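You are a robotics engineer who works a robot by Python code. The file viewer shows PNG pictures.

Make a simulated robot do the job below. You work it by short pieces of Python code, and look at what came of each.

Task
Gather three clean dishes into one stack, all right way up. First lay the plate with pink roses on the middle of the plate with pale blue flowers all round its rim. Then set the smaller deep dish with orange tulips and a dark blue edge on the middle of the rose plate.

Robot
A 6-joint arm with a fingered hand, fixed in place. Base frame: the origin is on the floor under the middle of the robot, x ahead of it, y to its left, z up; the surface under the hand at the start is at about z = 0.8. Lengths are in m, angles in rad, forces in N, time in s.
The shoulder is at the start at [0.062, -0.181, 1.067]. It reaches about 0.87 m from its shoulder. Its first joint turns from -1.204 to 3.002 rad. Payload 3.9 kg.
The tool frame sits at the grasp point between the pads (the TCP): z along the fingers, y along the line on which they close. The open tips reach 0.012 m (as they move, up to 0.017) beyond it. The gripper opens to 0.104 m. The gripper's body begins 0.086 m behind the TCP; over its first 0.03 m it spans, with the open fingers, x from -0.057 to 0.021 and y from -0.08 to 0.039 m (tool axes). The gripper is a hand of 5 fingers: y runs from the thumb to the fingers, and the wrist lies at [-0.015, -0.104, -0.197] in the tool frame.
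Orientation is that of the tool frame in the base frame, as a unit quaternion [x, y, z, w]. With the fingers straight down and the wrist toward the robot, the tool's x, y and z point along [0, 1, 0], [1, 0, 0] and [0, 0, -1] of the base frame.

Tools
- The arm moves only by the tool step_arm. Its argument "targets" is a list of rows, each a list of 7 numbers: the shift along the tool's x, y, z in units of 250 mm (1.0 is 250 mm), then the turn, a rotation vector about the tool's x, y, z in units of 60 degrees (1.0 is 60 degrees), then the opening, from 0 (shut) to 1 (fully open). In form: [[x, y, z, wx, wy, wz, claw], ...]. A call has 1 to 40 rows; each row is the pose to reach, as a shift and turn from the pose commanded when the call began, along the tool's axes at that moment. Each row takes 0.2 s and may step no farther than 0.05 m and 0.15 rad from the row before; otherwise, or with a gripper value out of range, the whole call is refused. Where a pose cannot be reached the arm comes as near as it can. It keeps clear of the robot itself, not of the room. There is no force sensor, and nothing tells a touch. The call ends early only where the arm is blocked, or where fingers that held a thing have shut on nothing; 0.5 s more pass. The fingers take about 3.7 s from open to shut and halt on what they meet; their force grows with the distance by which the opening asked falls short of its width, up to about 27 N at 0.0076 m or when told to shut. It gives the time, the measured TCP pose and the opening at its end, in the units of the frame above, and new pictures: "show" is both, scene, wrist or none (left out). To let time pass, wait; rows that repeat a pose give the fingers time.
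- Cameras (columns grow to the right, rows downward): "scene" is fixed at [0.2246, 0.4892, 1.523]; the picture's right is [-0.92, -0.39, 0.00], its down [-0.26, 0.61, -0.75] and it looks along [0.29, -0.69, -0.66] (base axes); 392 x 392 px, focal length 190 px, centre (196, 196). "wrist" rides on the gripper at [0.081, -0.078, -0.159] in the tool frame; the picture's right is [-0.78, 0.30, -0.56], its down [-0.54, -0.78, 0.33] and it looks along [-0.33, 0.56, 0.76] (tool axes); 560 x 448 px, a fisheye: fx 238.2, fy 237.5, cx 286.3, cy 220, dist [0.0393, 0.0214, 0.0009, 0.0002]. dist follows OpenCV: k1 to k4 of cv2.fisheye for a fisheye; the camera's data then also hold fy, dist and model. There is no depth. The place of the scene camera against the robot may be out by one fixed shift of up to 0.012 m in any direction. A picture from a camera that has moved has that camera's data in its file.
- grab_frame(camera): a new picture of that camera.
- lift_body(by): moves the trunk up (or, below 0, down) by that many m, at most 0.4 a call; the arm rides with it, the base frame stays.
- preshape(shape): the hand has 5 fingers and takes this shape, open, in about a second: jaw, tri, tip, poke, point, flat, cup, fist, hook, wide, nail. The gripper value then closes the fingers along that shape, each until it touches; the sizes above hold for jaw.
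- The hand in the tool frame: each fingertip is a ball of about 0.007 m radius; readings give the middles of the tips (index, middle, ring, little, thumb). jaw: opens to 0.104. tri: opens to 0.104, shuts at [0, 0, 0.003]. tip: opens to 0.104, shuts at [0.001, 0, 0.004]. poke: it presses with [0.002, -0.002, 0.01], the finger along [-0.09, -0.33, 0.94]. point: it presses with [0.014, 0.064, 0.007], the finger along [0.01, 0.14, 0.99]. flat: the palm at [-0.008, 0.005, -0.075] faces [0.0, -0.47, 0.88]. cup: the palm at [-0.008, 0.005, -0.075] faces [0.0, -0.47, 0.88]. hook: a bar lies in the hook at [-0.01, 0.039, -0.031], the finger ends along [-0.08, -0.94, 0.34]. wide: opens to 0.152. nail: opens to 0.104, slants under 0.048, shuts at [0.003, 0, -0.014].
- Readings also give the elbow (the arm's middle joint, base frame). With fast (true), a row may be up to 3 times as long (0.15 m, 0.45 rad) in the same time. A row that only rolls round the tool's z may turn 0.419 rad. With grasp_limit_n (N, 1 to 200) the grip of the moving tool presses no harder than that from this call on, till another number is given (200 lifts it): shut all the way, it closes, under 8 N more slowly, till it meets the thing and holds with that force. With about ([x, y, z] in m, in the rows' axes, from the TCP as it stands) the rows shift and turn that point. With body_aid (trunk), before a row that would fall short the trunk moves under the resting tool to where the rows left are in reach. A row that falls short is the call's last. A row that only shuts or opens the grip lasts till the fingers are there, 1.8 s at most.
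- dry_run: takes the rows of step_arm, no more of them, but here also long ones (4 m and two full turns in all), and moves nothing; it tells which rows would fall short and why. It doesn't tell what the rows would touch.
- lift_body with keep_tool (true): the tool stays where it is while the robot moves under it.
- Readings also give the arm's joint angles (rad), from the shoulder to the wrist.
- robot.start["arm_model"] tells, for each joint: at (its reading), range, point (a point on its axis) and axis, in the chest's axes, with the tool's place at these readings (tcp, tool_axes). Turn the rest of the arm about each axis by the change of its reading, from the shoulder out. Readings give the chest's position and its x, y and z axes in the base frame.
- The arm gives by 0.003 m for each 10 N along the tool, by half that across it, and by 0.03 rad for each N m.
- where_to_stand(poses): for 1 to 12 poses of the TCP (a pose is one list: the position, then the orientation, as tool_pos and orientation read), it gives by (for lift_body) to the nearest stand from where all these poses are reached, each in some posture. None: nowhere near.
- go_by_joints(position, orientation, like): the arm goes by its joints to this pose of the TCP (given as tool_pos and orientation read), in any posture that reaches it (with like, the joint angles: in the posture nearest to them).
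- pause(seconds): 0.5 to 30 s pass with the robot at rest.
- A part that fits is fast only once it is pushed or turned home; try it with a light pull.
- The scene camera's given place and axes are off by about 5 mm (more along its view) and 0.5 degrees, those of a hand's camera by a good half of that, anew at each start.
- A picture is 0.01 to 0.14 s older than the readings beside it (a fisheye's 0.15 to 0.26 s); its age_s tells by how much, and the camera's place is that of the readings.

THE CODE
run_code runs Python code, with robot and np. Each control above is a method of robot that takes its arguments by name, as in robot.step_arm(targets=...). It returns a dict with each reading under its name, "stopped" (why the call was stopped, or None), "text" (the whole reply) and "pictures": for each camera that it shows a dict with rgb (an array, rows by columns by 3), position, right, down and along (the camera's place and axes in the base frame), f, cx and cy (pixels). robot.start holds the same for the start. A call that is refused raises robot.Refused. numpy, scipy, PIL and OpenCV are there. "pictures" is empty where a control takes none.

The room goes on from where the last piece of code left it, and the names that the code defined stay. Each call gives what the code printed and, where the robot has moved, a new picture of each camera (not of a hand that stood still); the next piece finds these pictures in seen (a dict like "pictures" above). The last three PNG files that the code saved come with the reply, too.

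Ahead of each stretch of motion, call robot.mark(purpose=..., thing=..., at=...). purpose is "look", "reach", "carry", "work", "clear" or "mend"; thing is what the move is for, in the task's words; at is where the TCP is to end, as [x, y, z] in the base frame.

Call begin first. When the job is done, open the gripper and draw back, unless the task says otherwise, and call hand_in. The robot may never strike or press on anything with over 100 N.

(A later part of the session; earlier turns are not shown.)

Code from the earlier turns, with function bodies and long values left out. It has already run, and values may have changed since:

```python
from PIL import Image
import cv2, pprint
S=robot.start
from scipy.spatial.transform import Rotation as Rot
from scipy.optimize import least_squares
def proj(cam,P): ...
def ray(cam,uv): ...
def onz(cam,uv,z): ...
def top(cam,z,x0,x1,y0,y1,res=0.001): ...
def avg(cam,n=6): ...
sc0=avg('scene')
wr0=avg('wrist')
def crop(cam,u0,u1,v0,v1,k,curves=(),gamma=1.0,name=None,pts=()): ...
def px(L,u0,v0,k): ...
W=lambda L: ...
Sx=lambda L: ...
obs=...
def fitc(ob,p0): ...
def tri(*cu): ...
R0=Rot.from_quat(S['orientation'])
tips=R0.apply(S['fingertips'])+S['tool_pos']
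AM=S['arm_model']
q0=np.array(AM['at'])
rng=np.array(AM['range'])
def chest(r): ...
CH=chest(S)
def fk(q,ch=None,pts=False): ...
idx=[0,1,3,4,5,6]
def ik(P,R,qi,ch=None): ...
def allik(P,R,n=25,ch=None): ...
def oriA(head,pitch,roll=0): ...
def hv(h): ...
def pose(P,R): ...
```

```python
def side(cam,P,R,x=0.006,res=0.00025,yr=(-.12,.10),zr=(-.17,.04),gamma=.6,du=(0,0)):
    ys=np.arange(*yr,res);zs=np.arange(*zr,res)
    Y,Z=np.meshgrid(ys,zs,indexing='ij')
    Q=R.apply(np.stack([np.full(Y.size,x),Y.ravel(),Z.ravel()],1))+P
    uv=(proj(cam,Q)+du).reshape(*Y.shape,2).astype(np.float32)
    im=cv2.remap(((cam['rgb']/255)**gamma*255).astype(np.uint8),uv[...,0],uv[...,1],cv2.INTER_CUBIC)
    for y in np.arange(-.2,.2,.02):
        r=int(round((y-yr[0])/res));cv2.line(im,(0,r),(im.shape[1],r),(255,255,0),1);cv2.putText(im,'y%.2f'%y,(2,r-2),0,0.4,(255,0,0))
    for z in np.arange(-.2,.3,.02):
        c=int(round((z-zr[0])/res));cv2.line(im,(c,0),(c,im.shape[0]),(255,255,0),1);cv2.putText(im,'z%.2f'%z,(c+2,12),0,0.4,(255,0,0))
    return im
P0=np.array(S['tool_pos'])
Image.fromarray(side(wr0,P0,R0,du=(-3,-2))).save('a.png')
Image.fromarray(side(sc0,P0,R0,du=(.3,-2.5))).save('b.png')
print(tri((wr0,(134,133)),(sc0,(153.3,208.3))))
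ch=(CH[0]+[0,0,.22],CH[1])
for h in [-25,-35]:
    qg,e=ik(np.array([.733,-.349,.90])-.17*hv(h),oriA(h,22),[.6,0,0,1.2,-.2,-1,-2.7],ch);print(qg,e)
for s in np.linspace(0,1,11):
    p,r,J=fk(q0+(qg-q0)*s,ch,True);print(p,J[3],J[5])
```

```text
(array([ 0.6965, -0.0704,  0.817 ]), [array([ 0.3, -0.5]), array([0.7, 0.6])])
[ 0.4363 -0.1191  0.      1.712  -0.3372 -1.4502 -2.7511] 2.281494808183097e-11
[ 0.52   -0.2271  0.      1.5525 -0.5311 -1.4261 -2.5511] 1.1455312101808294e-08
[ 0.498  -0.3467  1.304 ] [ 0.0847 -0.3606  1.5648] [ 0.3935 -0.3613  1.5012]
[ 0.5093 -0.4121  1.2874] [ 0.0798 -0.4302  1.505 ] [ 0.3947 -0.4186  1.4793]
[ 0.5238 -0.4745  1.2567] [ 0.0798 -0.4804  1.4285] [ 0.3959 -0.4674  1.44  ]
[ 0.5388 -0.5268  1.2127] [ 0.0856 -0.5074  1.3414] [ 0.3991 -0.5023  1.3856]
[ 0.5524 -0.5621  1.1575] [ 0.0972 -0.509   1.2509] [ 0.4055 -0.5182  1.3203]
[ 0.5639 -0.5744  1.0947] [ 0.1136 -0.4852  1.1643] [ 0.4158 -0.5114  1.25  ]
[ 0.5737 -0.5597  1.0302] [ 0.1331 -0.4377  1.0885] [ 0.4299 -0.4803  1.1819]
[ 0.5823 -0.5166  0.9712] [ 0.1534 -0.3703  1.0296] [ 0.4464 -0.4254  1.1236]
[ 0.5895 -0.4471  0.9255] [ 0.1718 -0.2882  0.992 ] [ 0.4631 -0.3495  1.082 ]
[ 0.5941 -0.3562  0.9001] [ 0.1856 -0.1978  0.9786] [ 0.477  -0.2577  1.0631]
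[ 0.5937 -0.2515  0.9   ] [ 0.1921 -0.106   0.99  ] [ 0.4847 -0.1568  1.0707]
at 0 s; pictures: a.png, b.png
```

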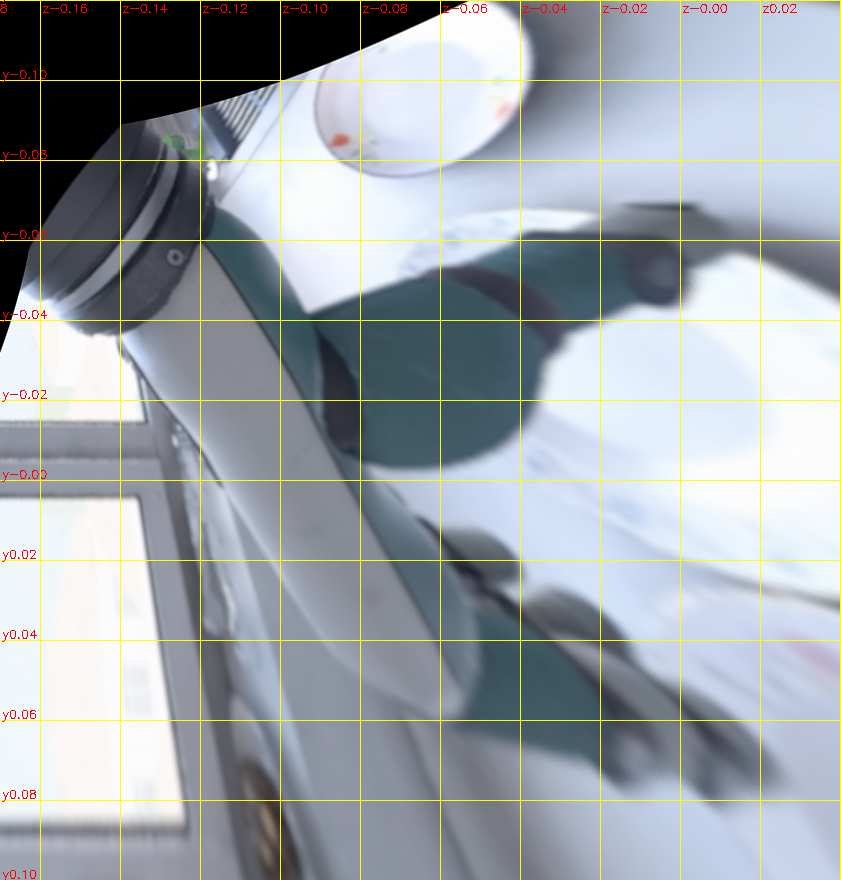

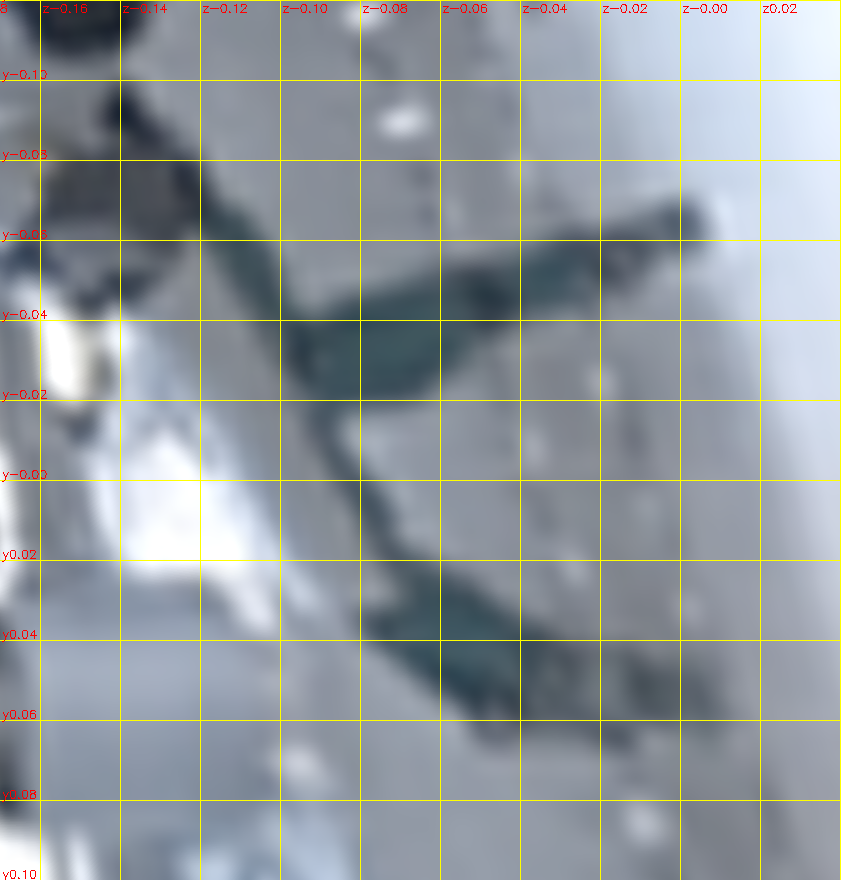

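```python
def jac(q,ch=None):
    p,r=fk(q,ch);J=[]
    for i in idx:
        d=q.copy();d[i]+=1e-5;p2,r2=fk(d,ch);J.append(np.r_[p2-p,0.3*(r2*r.inv()).as_rotvec()]/1e-5)
    return np.array(J).T
q=q0.copy()
for dz in np.arange(0,.23,.044):
    c=(CH[0]+[0,0,dz],CH[1]);q,e=ik(*fk(q0),q,c);print(dz,q,round(e,4),np.linalg.det(jac(q,c))*1e3)
qs=q
qg,e=ik(np.array([.733,-.349,.98])-.19*hv(-30),oriA(-30,25),[.6,0,0,1.2,-.2,-1,-2.7],ch);print(qg,e)
for s in np.linspace(0,1,11):
    qq=qs+(qg-qs)*s;p,r,J=fk(qq,ch,True);print(p,r.apply([0,0,1]),np.linalg.det(jac(qq,ch))*1e3)
```

```text
0.0 [ 0.2234  2.5656  0.      2.0121  2.262  -0.6143  0.4161] 0.0001 0.20725816705588349
0.044 [ 0.2097  2.3979  0.      2.129   1.9019 -0.6158  0.6709] 0.0 0.17635903523634613
0.088 [ 0.1733  2.2172  0.      2.2034  1.5897 -0.6766  0.8551] 0.0 0.17940523442364945
0.132 [ 0.1086  2.0624  0.      2.2444  1.3508 -0.7347  0.9635] 0.0 0.17398888818300345
0.176 [ 0.0113  1.9529  0.      2.2595  1.1524 -0.7527  1.0422] 0.0 0.16517766702062264
0.21999999999999997 [-0.1229  1.903   0.      2.2493  0.9627 -0.7133  1.1384] 0.0 0.16375317249669039
[ 0.569  -0.2343  0.      1.8181 -0.4778 -1.7324 -2.7685] 1.1127064275569666e-11
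[ 0.498  -0.3467  1.084 ] [ 0.0006 -0.002  -1.    ] 0.16375317249669039
[ 0.5111 -0.3936  1.0862] [ 0.1265 -0.2195 -0.9674] 0.12057185386509994
[ 0.5193 -0.4371  1.0828] [ 0.2294 -0.4266 -0.8749] 0.05144014741865913
[ 0.5229 -0.4721  1.0736] [ 0.2921 -0.6044 -0.7412] -0.04042739628808222
[ 0.5234 -0.4941  1.0584] [ 0.3216 -0.7388 -0.5923] -0.1507026927608292
[ 0.5236 -0.4993  1.0387] [ 0.3418 -0.8233 -0.4532] -0.2741473100351966
[ 0.5264 -0.486   1.0171] [ 0.3799 -0.8584 -0.3447] -0.40422611721824964
[ 0.5337 -0.4534  0.9968] [ 0.4529 -0.8454 -0.2831] -0.5324149461814375
[ 0.5451 -0.4025  0.9815] [ 0.5605 -0.78   -0.2781] -0.6477453869088082
[ 0.5582 -0.3351  0.9749] [ 0.6829 -0.652  -0.3294] -0.737162433329909
[ 0.5685 -0.254   0.98  ] [ 0.7849 -0.4532 -0.4226] -0.7870375232964549
at 0 s; pictures: none, as the robot has not moved
```

```python
robot.mark(purpose='reach',thing='plate with pink roses',at=[0.655,-0.304,0.84])
r=robot.lift_body(by=0.22,keep_tool=True);print(r['text'])
CH=chest(r)
Pg=np.array([.733,-.349,.975])-.185*hv(-30);Rg=oriA(-30,25)
qg,e=ik(Pg,Rg,[.6,0,0,1.2,-.2,-1,-2.7]);print(qg,e)
qs=np.array(r['joint angles'])
for s in np.linspace(0,1,11):
    qq=qs+(qg-qs)*s;p,rr,J=fk(qq,None,True);print(p,rr.apply([0,0,1]),J[3])
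for nm,c,rad,p,hs in [('rose',[.733,-.349,.84],.09,20,[-20,-30,-40]),('rose',[.733,-.349,.90],.09,-5,[-30]),('blue',[.562,-.492,.86],.09,20,[-30,-45]),('blue',[.562,-.492,.90],.09,-5,[-30,-45]),('tul',[.332,-.595,.85],.085,40,[-70,-80,-90]),('tul',[.332,-.595,.93],.085,30,[-70,-80,-90]),('tulp',[.562,-.492,.87],.085,40,[-35,-45])]:
    for h in hs:
        print(nm,p,h,*ik(np.array(c)-rad*hv(h),oriA(h,p),[.2,.3,0,1.6,0,-1.3,-2.3]))
```

```text
t: 4.0
tool_pos: [0.4992, -0.3505, 1.0807]
orientation: [0.707, 0.707, 0.001, -0.002]
width: 0.1037
shape: jaw
fingertips: [[0.0064, 0.0583, 0.003], [-0.0107, 0.0589, 0.0036], [-0.0282, 0.0595, 0.0006], [-0.0432, 0.0566, -0.0193], [-0.0007, -0.0588, 0.0026]]
joint angles: [-0.548, 2.218, 0.0, 2.059, 0.864, -0.387, 1.426]
elbow: [0.1421, -0.4434, 1.4552]
trunk travel left (down, up): [-0.402, 0.055]
chest position: [-0.0264, -0.005, 1.2974]
chest axes: [[0.9999, 0.0, -0.0101], [0.0, 1.0, 0.0035], [0.0101, -0.0035, 0.9999]]
[ 0.4922 -0.1872  0.      1.576  -0.4247 -1.6262 -2.6852] 9.350949559900288e-12
[ 0.4978 -0.3486  1.0828] [-0.0003  0.0011 -1.    ] [ 0.1423 -0.4471  1.4513]
[ 0.5066 -0.4252  1.1026] [ 0.1505 -0.2416 -0.9586] [ 0.0956 -0.487   1.4023]
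[ 0.5037 -0.4959  1.1101] [ 0.2482 -0.4731 -0.8453] [ 0.0583 -0.5093  1.3389]
[ 0.4924 -0.5529  1.1032] [ 0.2783 -0.6668 -0.6913] [ 0.0345 -0.5129  1.2666]
[ 0.4789 -0.589   1.0822] [ 0.2624 -0.8055 -0.5314] [ 0.0267 -0.4975  1.192 ]
[ 0.4703 -0.5991  1.0506] [ 0.2427 -0.8871 -0.3927] [ 0.035  -0.464   1.1222]
[ 0.4725 -0.581   1.0146] [ 0.2604 -0.9197 -0.2939] [ 0.0573 -0.4144  1.0638]
[ 0.4878 -0.535   0.9821] [ 0.3388 -0.9075 -0.2484] [ 0.0896 -0.3514  1.0222]
[ 0.5144 -0.4631  0.9607] [ 0.4756 -0.8397 -0.2622] [ 0.1265 -0.2787  1.0011]
[ 0.546  -0.3687  0.9569] [ 0.6414 -0.6937 -0.3278] [ 0.1618 -0.2005  1.0019]
[ 0.5728 -0.2565  0.975 ] [ 0.7849 -0.4532 -0.4226] [ 0.1893 -0.1213  1.0239]
rose 20 -20 [ 0.5637  0.0184  0.      0.9822 -0.2014 -0.9988 -2.736 ] 2.2170506979038322e-10
rose 20 -30 [ 0.6423 -0.0442  0.      0.8212 -0.388  -0.9804 -2.462 ] 1.2762682805579735e-13
rose 20 -40 [ 0.7795 -0.0882  0.      0.5446 -0.5557 -0.9445 -2.1504] 3.194201094688454e-08
rose -5 -30 [ 0.4544 -0.0709  0.      0.9887 -0.8771 -0.6727 -2.1292] 6.5945984888643365e-09
blue 20 -30 [ 0.0645  0.3621  0.      1.6672  0.0544 -1.2292 -2.5526] 2.5470668827809442e-08
blue 20 -45 [ 0.2024  0.1946  0.      1.5272 -0.2133 -1.31   -2.3422] 5.248243448806635e-13
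blue -5 -30 [-0.0941  0.3085  0.      1.6582 -0.403  -0.7478 -2.2658] 1.7041375196382535e-12
blue -5 -45 [ 0.0679  0.1278  0.      1.5058 -0.7184 -0.9178 -2.0606] 8.271647546957776e-11
tul 40 -70 [-0.2938  0.8544  0.      1.9296  0.5783 -1.4956 -1.6367] 3.034141508724273e-12
tul 40 -80 [-0.1367  0.7205  0.      1.8421  0.4851 -1.6299 -1.5814] 1.9893109375485567e-10
tul 40 -90 [-0.0008  0.6289  0.      1.7338  0.4058 -1.7116 -1.5051] 3.5718522076450935e-15
tul 30 -70 [-0.446   1.1302  0.      2.1641  0.5695 -1.5051 -1.3403] 7.957710078428213e-09
tul 30 -80 [-0.1444  0.776   0.      2.043   0.3733 -1.8027 -1.5016] 5.313572819556904e-10
tul 30 -90 [ 0.0343  0.623   0.      1.9039  0.2354 -1.919  -1.505 ] 2.8620701969011645e-11
tulp 40 -35 [ 0.3275  0.3772  0.      1.5194  0.2451 -1.652  -2.5732] 3.350279544068076e-09
tulp 40 -45 [ 0.3958  0.3     0.      1.4419  0.1331 -1.6656 -2.4238] 2.831065756571101e-09
at 4 s; pictures: scene, wrist
```

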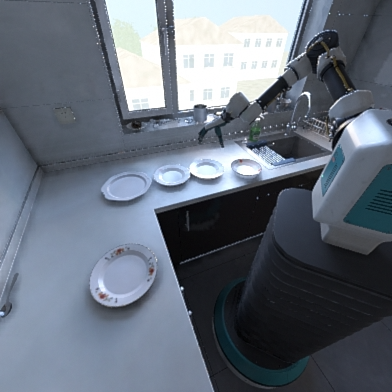

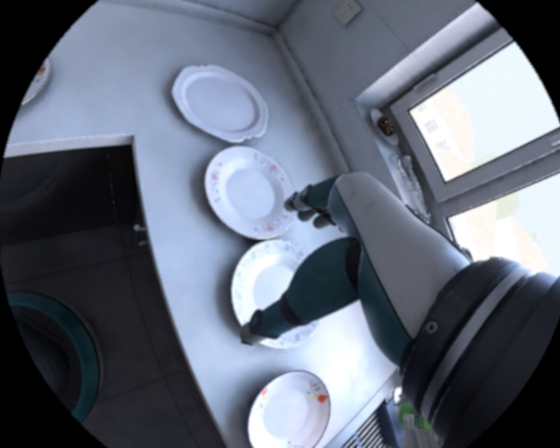

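```python
try:
    r=robot.go_by_joints(position=[float(v) for v in Pg],orientation=[float(v) for v in Rg.as_quat()],like=[float(v) for v in qg]);print(r['text'])
except robot.Refused as e: print('refused',e)
```

```text
t: 12.2
tool_pos: [0.5724, -0.2578, 0.9743]
orientation: [-0.423, 0.73, -0.464, 0.269]
width: 0.1038
shape: jaw
fingertips: [[0.0064, 0.0583, 0.003], [-0.0107, 0.0589, 0.0036], [-0.0282, 0.0595, 0.0006], [-0.0432, 0.0566, -0.0193], [-0.0007, -0.0588, 0.0026]]
joint angles: [0.489, -0.187, 0.0, 1.585, -0.424, -1.63, -2.69]
elbow: [0.1895, -0.1176, 1.0254]
trunk travel left (down, up): [-0.402, 0.055]
chest position: [-0.0251, -0.0015, 1.2998]
chest axes: [[0.9999, 0.0, -0.0103], [0.0, 1.0, 0.0016], [0.0103, -0.0016, 0.9999]]
at 12 s; pictures: scene, wrist
```

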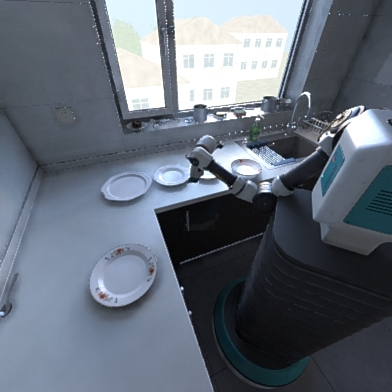

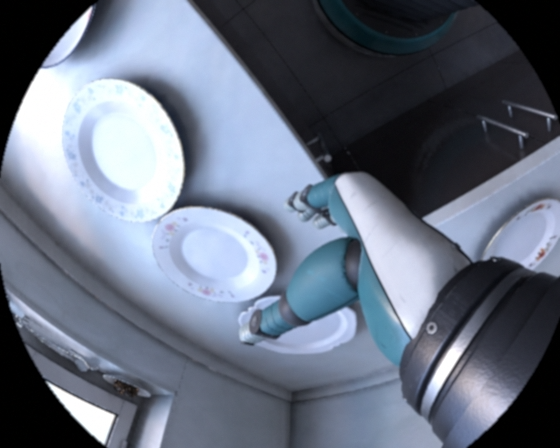

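```python
CH=chest(r);r1=r
wr1=avg('wrist');sc1=avg('scene')
crop(wr1,140,290,195,315,8,name='a.png',gamma=2.5)
crop(wr1,50,200,70,230,7,name='b.png',gamma=3)
crop(wr1,470,560,190,285,8,name='c.png',gamma=1.5)
print({k:v for k,v in wr1.items() if k!='rgb'})
```

```text
{'position': array([ 0.436 , -0.2721,  1.1116]), 'right': array([-0.1601,  0.9866, -0.0315]), 'down': array([0.8123, 0.1498, 0.5636]), 'along': array([ 0.5607,  0.0647, -0.8255]), 'f': 238.2, 'cx': 286.3, 'cy': 220.0, 'fy': 237.5, 'dist': array([0.0393, 0.0214, 0.0009, 0.0002]), 'model': 'fisheye', 'age_s': 0.21}
at 12 s; pictures: a.png, b.png, c.png
```

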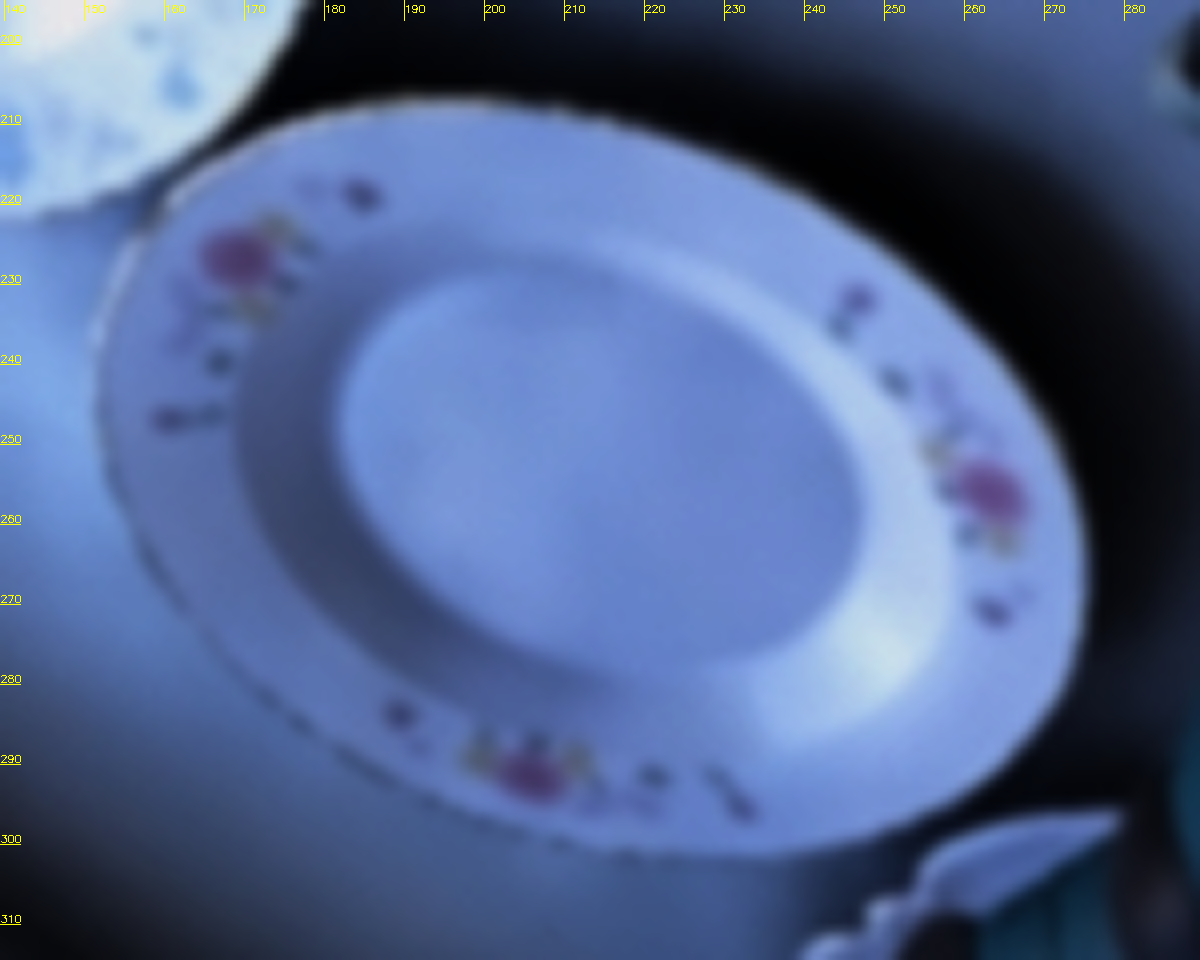

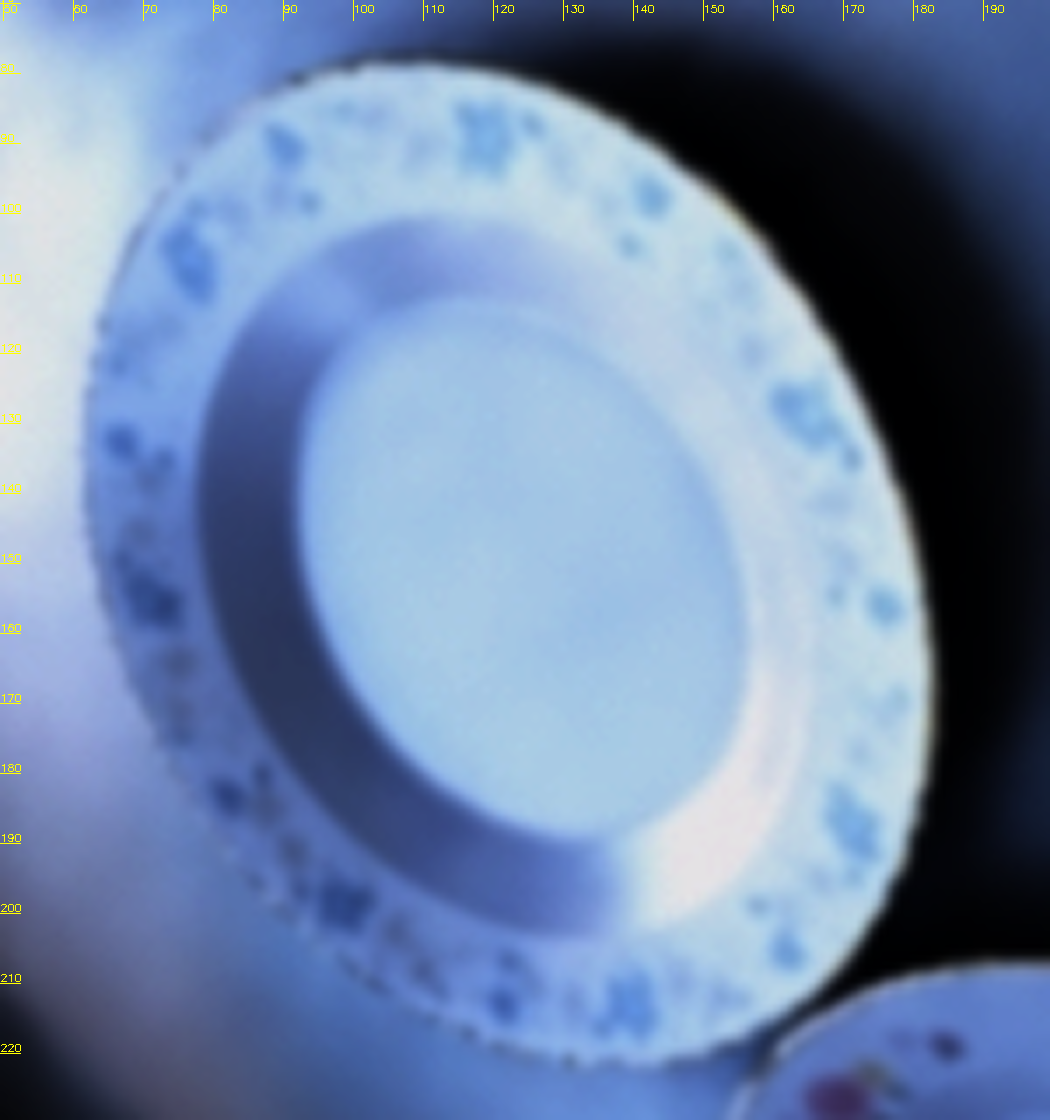

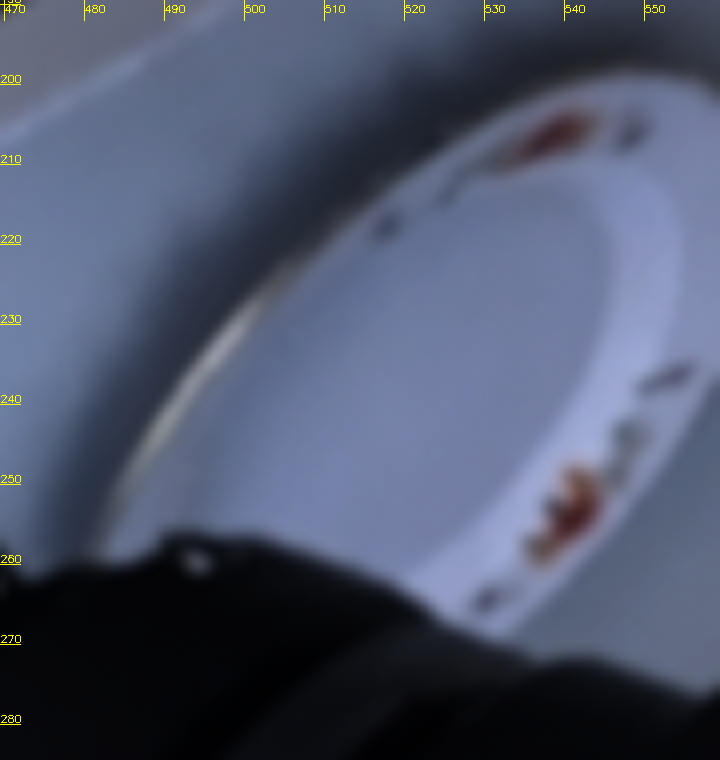

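```python
A1=lambda L:px(L,140,195,8);B1=lambda L:px(L,50,70,7)
obs['rose_rim'].append((wr1,A1([(97,400),(103,310),(135,240),(190,175),(280,122),(370,101),(460,96),(560,106),(660,131),(760,170),(860,228),(950,300),(1030,390),(1075,485),(1090,580),(1070,680),(1010,765),(920,825),(800,853),(680,856),(560,840),(430,803),(300,728),(190,615),(125,510)])))
obs['rose_bot'].append((wr1,A1([(335,420),(350,345),(400,292),(480,264),(600,270),(700,305),(790,375),(850,455),(863,530),(835,610),(770,658),(660,678),(560,665),(460,612),(375,525)])))
obs['rose_in'].append((wr1,A1([(232,440),(245,360),(270,560),(350,655),(440,712),(800,745),(890,705),(945,630),(955,550),(900,420),(810,335),(700,268),(600,238)])))
obs['blue_rim'].append((wr1,B1([(82,450),(98,335),(135,235),(200,145),(290,78),(400,58),(520,78),(620,122),(720,195),(800,290),(870,410),(918,540),(935,680),(922,810),(880,920),(810,1005),(720,1053),(620,1067),(520,1053),(410,1008),(300,930),(200,815),(130,680),(92,560)])))
obs['blue_bot'].append((wr1,B1([(297,500),(310,390),(350,330),(450,300),(560,330),(650,400),(720,510),(748,630),(735,730),(680,810),(590,840),(500,825),(420,770),(350,680),(310,590)])))
obs['blue_in']=[(wr1,B1([(195,520),(212,390),(265,290),(340,232),(420,214),(215,650),(270,770),(360,870),(460,925),(560,941),(680,920),(770,840),(808,720)])),(wr0,W([(285,740),(305,685),(350,640),(410,620),(480,630),(535,660)]))]
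ptsobs={'r1':[(wr0,W([(121,231)])[0]),(wr1,A1([(992,492)])[0])],'r2':[(wr0,W([(417,187)])[0]),(wr1,A1([(532,778)])[0])],'r3':[(wr0,W([(402,492)])[0]),(wr1,A1([(240,258)])[0])],
'd1':[(wr0,W([(152,172)])[0]),(wr1,A1([(992,612)])[0])],'d2':[(wr0,W([(461,247)])[0]),(wr1,A1([(400,714)])[0])],'d3':[(wr0,W([(327,496)])[0]),(wr1,A1([(362,196)])[0])],
'e1':[(wr0,W([(130,353)])[0]),(wr1,A1([(858,298)])[0])],'e2':[(wr0,W([(326,126)])[0]),(wr1,A1([(742,808)])[0])],'e3':[(wr0,W([(480,436)])[0]),(wr1,A1([(170,419)])[0])],
'b1':[(wr0,W([(485,590)])[0]),(wr1,B1([(630,1002)])[0])],'b2':[(wr0,W([(385,580)])[0]),(wr1,B1([(787,951)])[0])],'b3':[(wr0,W([(245,724)])[0]),(wr1,B1([(884,607)])[0])],'b4':[(wr0,W([(533,1038)])[0]),(wr1,B1([(190,262)])[0])],'b5':[(wr0,W([(459,1068)])[0]),(wr1,B1([(286,147)])[0])],
'corner':[(wr0,np.array((134,133.))),(sc0,np.array((153.3,208.3)))]}
def adj(cam,e):
    c=dict(cam);M=np.stack([cam['right'],cam['down'],cam['along']],1)
    c['position']=cam['position']+M@e[:3];M=M@Rot.from_rotvec(e[3:6]).as_matrix()
    c['right'],c['down'],c['along']=M.T
    if cam.get('model')!='fisheye': c['cx']=cam['cx']-.5;c['cy']=cam['cy']-.5
    return c
known=[(wr0,tips[i],u,3.) for i,u in zip([0,1,2],W([(505,375),(580,422),(653,460)]))]+[(sc0,tips[4],Sx([(695,508)])[0],1.)]
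circ={k:fitc(ob,[*onz(ob[0][0],ob[0][1],.84).mean(0),.1])[0] for k,ob in obs.items()}
pts3={k:tri(*o)[0] for k,o in ptsobs.items()}
EW=np.zeros(6);ES=np.zeros(6)
def C(cam,ew=None,es=None): return adj(cam,(EW if ew is None else ew) if cam.get('model')=='fisheye' else (ES if es is None else es))
def cres(c,uv,p):
    P=onz(c,uv,p[2]);a=np.arctan2(P[:,1]-p[1],P[:,0]-p[0])
    f=lambda a:proj(c,np.stack([p[0]+p[3]*np.cos(a),p[1]+p[3]*np.sin(a),0*a+p[2]],1))
    u=f(a);t=f(a+1e-3)-u;t/=np.linalg.norm(t,axis=1)[:,None];d=uv-u
    return d[:,0]*t[:,1]-d[:,1]*t[:,0]
def bundle():
    global EW,ES
    ck=list(obs);pk=list(ptsobs)
    for k in pk:
        if k not in pts3: pts3[k]=tri(*ptsobs[k])[0]
    x0=np.r_[EW,ES,np.concatenate([circ[k] for k in ck]),np.concatenate([pts3[k] for k in pk])]
    def f(x):
        ew,es=x[:6],x[6:12];r=[ew/np.r_[[.002]*3,[.004]*3],es/np.r_[[.007]*3,[.007]*3]];i=12
        for k in ck:
            for cam,uv in obs[k]: r.append(cres(C(cam,ew,es),uv,x[i:i+4])/(.5 if 'rim' in k else 1))
            i+=4
        for k in pk:
            for cam,uv in ptsobs[k]: r.append((proj(C(cam,ew,es),x[i:i+3])[0]-uv)/.5)
            i+=3
        for cam,P,uv,s in known: r.append((proj(C(cam,ew,es),P)[0]-uv)/s)
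        return np.concatenate(r)
    s=least_squares(f,x0,x_scale=.01,loss='soft_l1');x=s.x;sd=np.sqrt(np.diag(np.linalg.inv(s.jac.T@s.jac)))
    EW,ES=x[:6],x[6:12];print('rms',s.fun.std(),'\nEW',EW,sd[:6],'\nES',ES);i=12
    for k in ck: circ[k]=x[i:i+4];print(k,x[i:i+4],sd[i:i+4]);i+=4
    for k in pk: pts3[k]=x[i:i+3];print(k,x[i:i+3],sd[i+2].round(4));i+=3
bundle()
print({k:np.hypot(*(pts3[k][:2]-circ['rose_rim'][:2])).round(4) for k in pts3})
crop(wr1,180,460,0,240,4,name='a.png',gamma=.8)
```

```text
rms 0.6759790591885623 
EW [ 0.0043  0.0051  0.0015  0.0035  0.0034 -0.0048] [0.0011 0.0011 0.0024 0.0024 0.0023 0.0044] 
ES [-0.0018  0.0031  0.0009 -0.0036 -0.     -0.0064]
rose_rim [ 0.7461 -0.3585  0.8279  0.1143] [0.0031 0.001  0.0036 0.001 ]
rose_bot [ 0.7451 -0.3583  0.8105  0.0627] [0.005  0.0016 0.0056 0.0011]
rose_in [ 0.7419 -0.3557  0.8276  0.0822] [0.005  0.0016 0.0055 0.0013]
blue_rim [ 0.5711 -0.5115  0.8264  0.1151] [0.002  0.0023 0.0036 0.001 ]
blue_bot [ 0.5699 -0.511   0.8094  0.0631] [0.0031 0.0051 0.0072 0.0016]
tul_rim [ 0.3329 -0.6219  0.8329  0.0999] [0.002  0.0047 0.0055 0.0013]
tul_bot [ 0.3345 -0.6163  0.8143  0.0514] [0.0031 0.0099 0.0118 0.0019]
blue_in [ 0.5635 -0.4972  0.8386  0.0794] [0.0036 0.0062 0.0083 0.0023]
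r1 [ 0.7177 -0.2687  0.8194] 0.008
r2 [ 0.836  -0.3732  0.8265] 0.0076
r3 [ 0.686  -0.431   0.8221] 0.0072
d1 [ 0.7498 -0.2648  0.8238] 0.0075
d2 [ 0.8233 -0.4078  0.8242] 0.0076
d3 [ 0.6618 -0.3997  0.8257] 0.0073
e1 [ 0.6677 -0.2997  0.8244] 0.0083
e2 [ 0.8315 -0.3187  0.8274] 0.0074
e3 [ 0.7333 -0.454   0.8253] 0.007
b1 [ 0.6651 -0.4834  0.8253] 0.0068
b2 [ 0.6437 -0.4382  0.8244] 0.007
b3 [ 0.5586 -0.4072  0.8263] 0.0076
b4 [ 0.4942 -0.5721  0.8289] 0.0056
b5 [ 0.472  -0.5454  0.8242] 0.0057
corner [ 0.7022 -0.0716  0.8033] 0.0046
{'r1': np.float64(0.0942), 'r2': np.float64(0.0911), 'r3': np.float64(0.0942), 'd1': np.float64(0.0938), 'd2': np.float64(0.0916), 'd3': np.float64(0.0939), 'e1': np.float64(0.098), 'e2': np.float64(0.0942), 'e3': np.float64(0.0963), 'b1': np.float64(0.1489), 'b2': np.float64(0.1298), 'b3': np.float64(0.1938), 'b4': np.float64(0.3303), 'b5': np.float64(0.3318), 'corner': np.float64(0.2902)}
at 12 s; pictures: a.png
```

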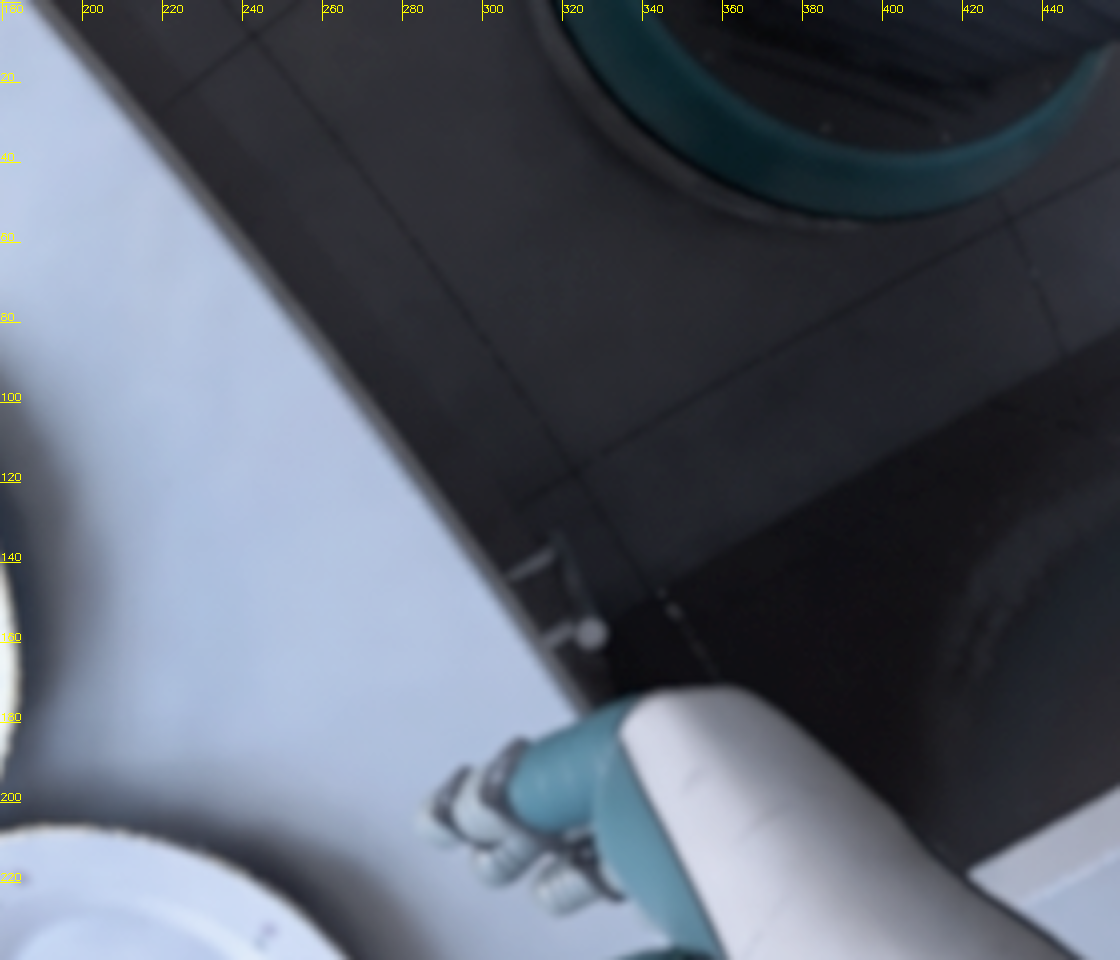

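```python
from scipy.spatial.transform import Slerp
from scipy.interpolate import PchipInterpolator
cmd={'P':Pg.copy(),'R':Rg,'g':1.0}
def rows_for(path):
    return [[*map(float,cmd['R'].inv().apply(P-cmd['P'])/.25),*map(float,(cmd['R'].inv()*R).as_rotvec()/np.radians(60)),float(np.clip(g,0,1))] for P,R,g in path]
def mkpath(wps,ease=True):
    # wps: (P,R,g,nrows) ; smooth spline through them
    ts=np.r_[0,np.cumsum([w[3] for w in wps])];N=int(ts[-1])
    V=[np.r_[cmd['P'],0,0,0,cmd['g']]]+[np.r_[w[0],(cmd['R'].inv()*w[1]).as_rotvec(),w[2]] for w in wps]
    V=np.array(V)
    f=PchipInterpolator(np.r_[-1,ts,N+1],np.vstack([V[0],V,V[-1]])) if ease else PchipInterpolator(ts,V)
    return [(f(i)[:3],cmd['R']*Rot.from_rotvec(f(i)[3:6]),np.interp(i,ts,V[:,6])) for i in range(1,N+1)]
def run(path,**kw):
    global r,CH
    r=robot.step_arm(targets=rows_for(path),**kw);CH=chest(r)
    cmd['P'],cmd['R'],cmd['g']=path[-1]
    print(r['text']);print('stopped',r['stopped'],'err',np.array(r['tool_pos'])-cmd['P'],(cmd['R'].inv()*Rot.from_quat(r['orientation'])).as_rotvec())
    return r
def go(*wps,**kw): return run(mkpath(wps),**kw)
cR=circ['rose_rim']
P=np.array([cR[0],cR[1],.862])-.150*hv(-30)
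go((P,oriA(-30,22),0.22,16))
r2=r;wr2=avg('wrist');sc2=avg('scene')
crop(wr2,130,400,170,380,5,name='a.png',gamma=1.3)
crop(sc2,145,235,145,205,12,name='b.png',gamma=1)
```

```text
t: 15.9
tool_pos: [0.6149, -0.2845, 0.8618]
orientation: [-0.415, 0.719, -0.483, 0.279]
width: 0.024
shape: jaw
fingertips: [[0.006, 0.0149, 0.0036], [-0.0101, 0.0177, 0.0033], [-0.0269, 0.019, -0.0004], [-0.0427, 0.0214, -0.012], [0.0009, -0.0113, 0.0013]]
joint angles: [0.494, -0.089, 0.0, 1.168, -0.375, -1.201, -2.538]
elbow: [0.1902, -0.1526, 1.0231]
joints allow a turn about the tool's z of: [2.094, -1.92]
trunk travel left (down, up): [-0.402, 0.055]
chest position: [-0.0249, -0.0018, 1.2998]
chest axes: [[0.9999, 0.0, -0.0105], [0.0, 1.0, 0.0018], [0.0105, -0.0018, 0.9999]]
stopped None err [-0.0013 -0.001  -0.0002] [-0.0036 -0.0001  0.0003]
at 16 s; pictures: scene, wrist, a.png, b.png
```

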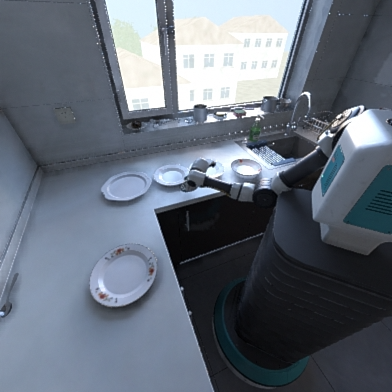

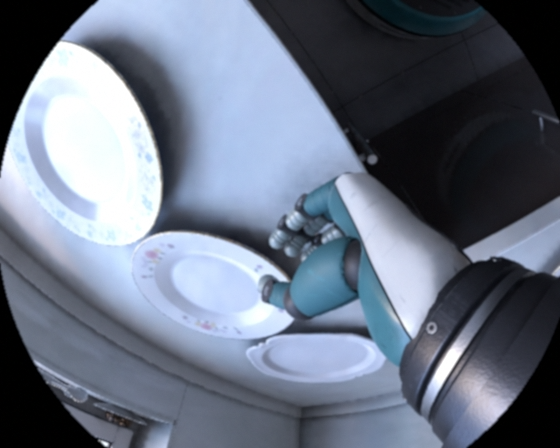

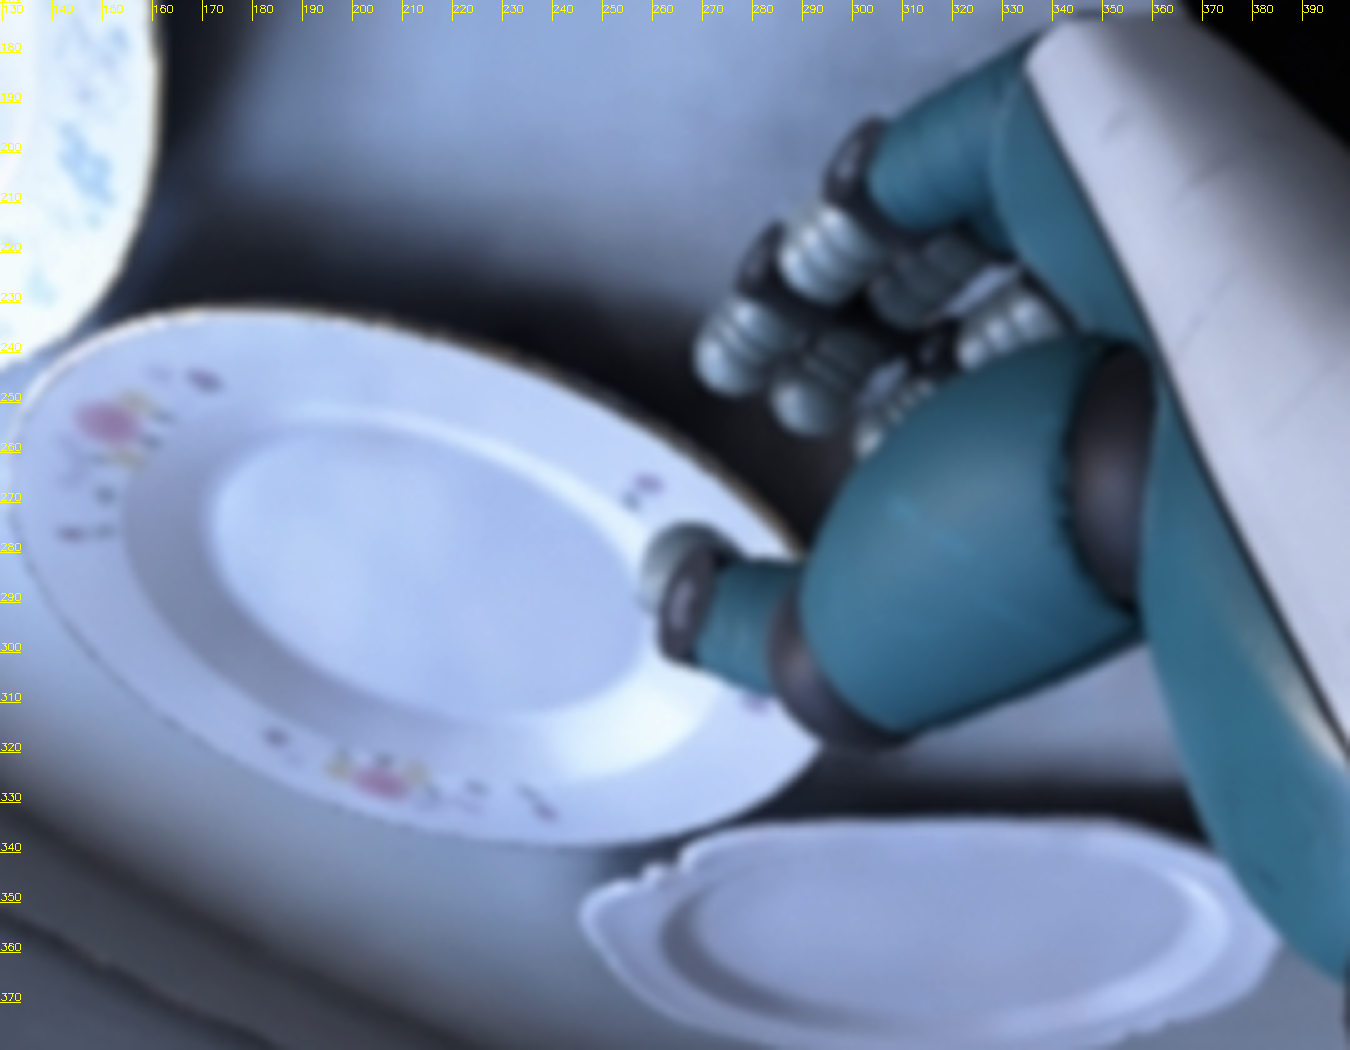

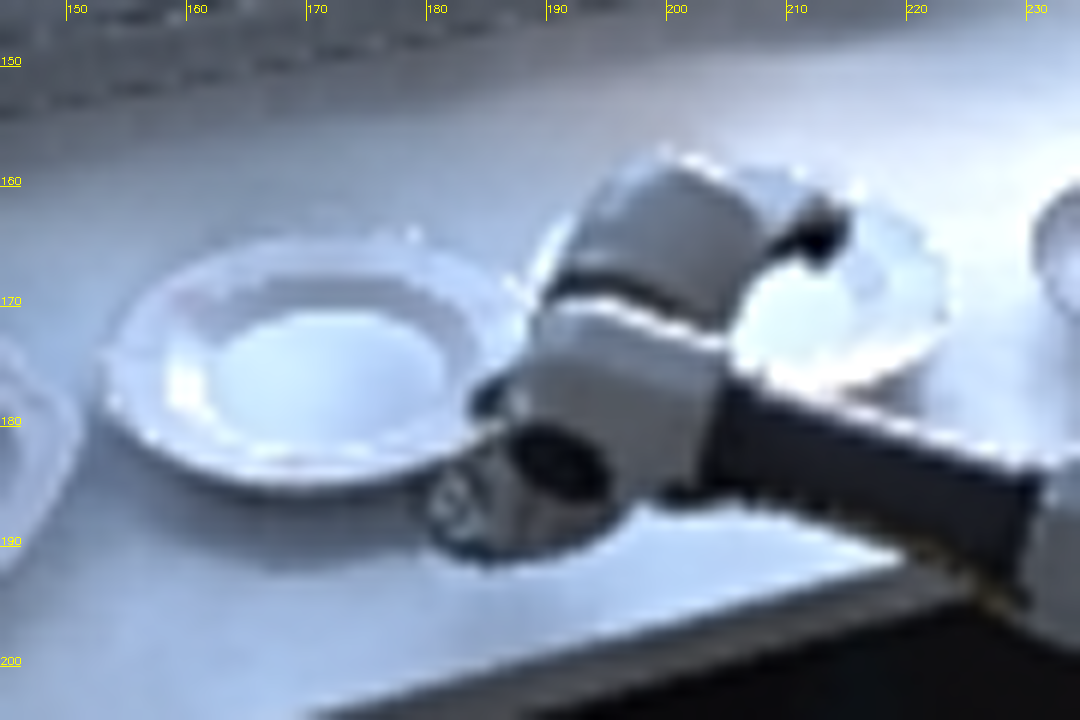

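```python
crop(wr2,0,180,30,260,5,name='a.png',gamma=3)
crop(wr2,120,310,205,350,7,name='b.png',gamma=2)
def und(cam,Rv,f=500,n=1100,gamma=.7):
    c=C(cam);u,v=np.meshgrid(np.arange(n)-n/2,np.arange(n)-n/2)
    D=Rv.apply(np.stack([u.ravel(),v.ravel(),np.full(u.size,f)],1))+c['position']
    uv=proj(c,D).reshape(n,n,2).astype(np.float32)
    return cv2.remap(((cam['rgb']/255)**gamma*255).astype(np.uint8),uv[...,0],uv[...,1],cv2.INTER_CUBIC)
ims=[top(C(c),0.80,0.2,0.8,-0.55,0.25,res=.0012) for c in (wr0,wr1,wr2)]+[top(dict(C(sc0),cx=196,cy=196),0.80,0.2,0.8,-0.55,0.25,res=.0012)]
Image.fromarray(np.vstack([np.hstack(ims[:2]),np.hstack(ims[2:])])).save('c.png')
```

```text
at 16 s; pictures: a.png, b.png, c.png
```

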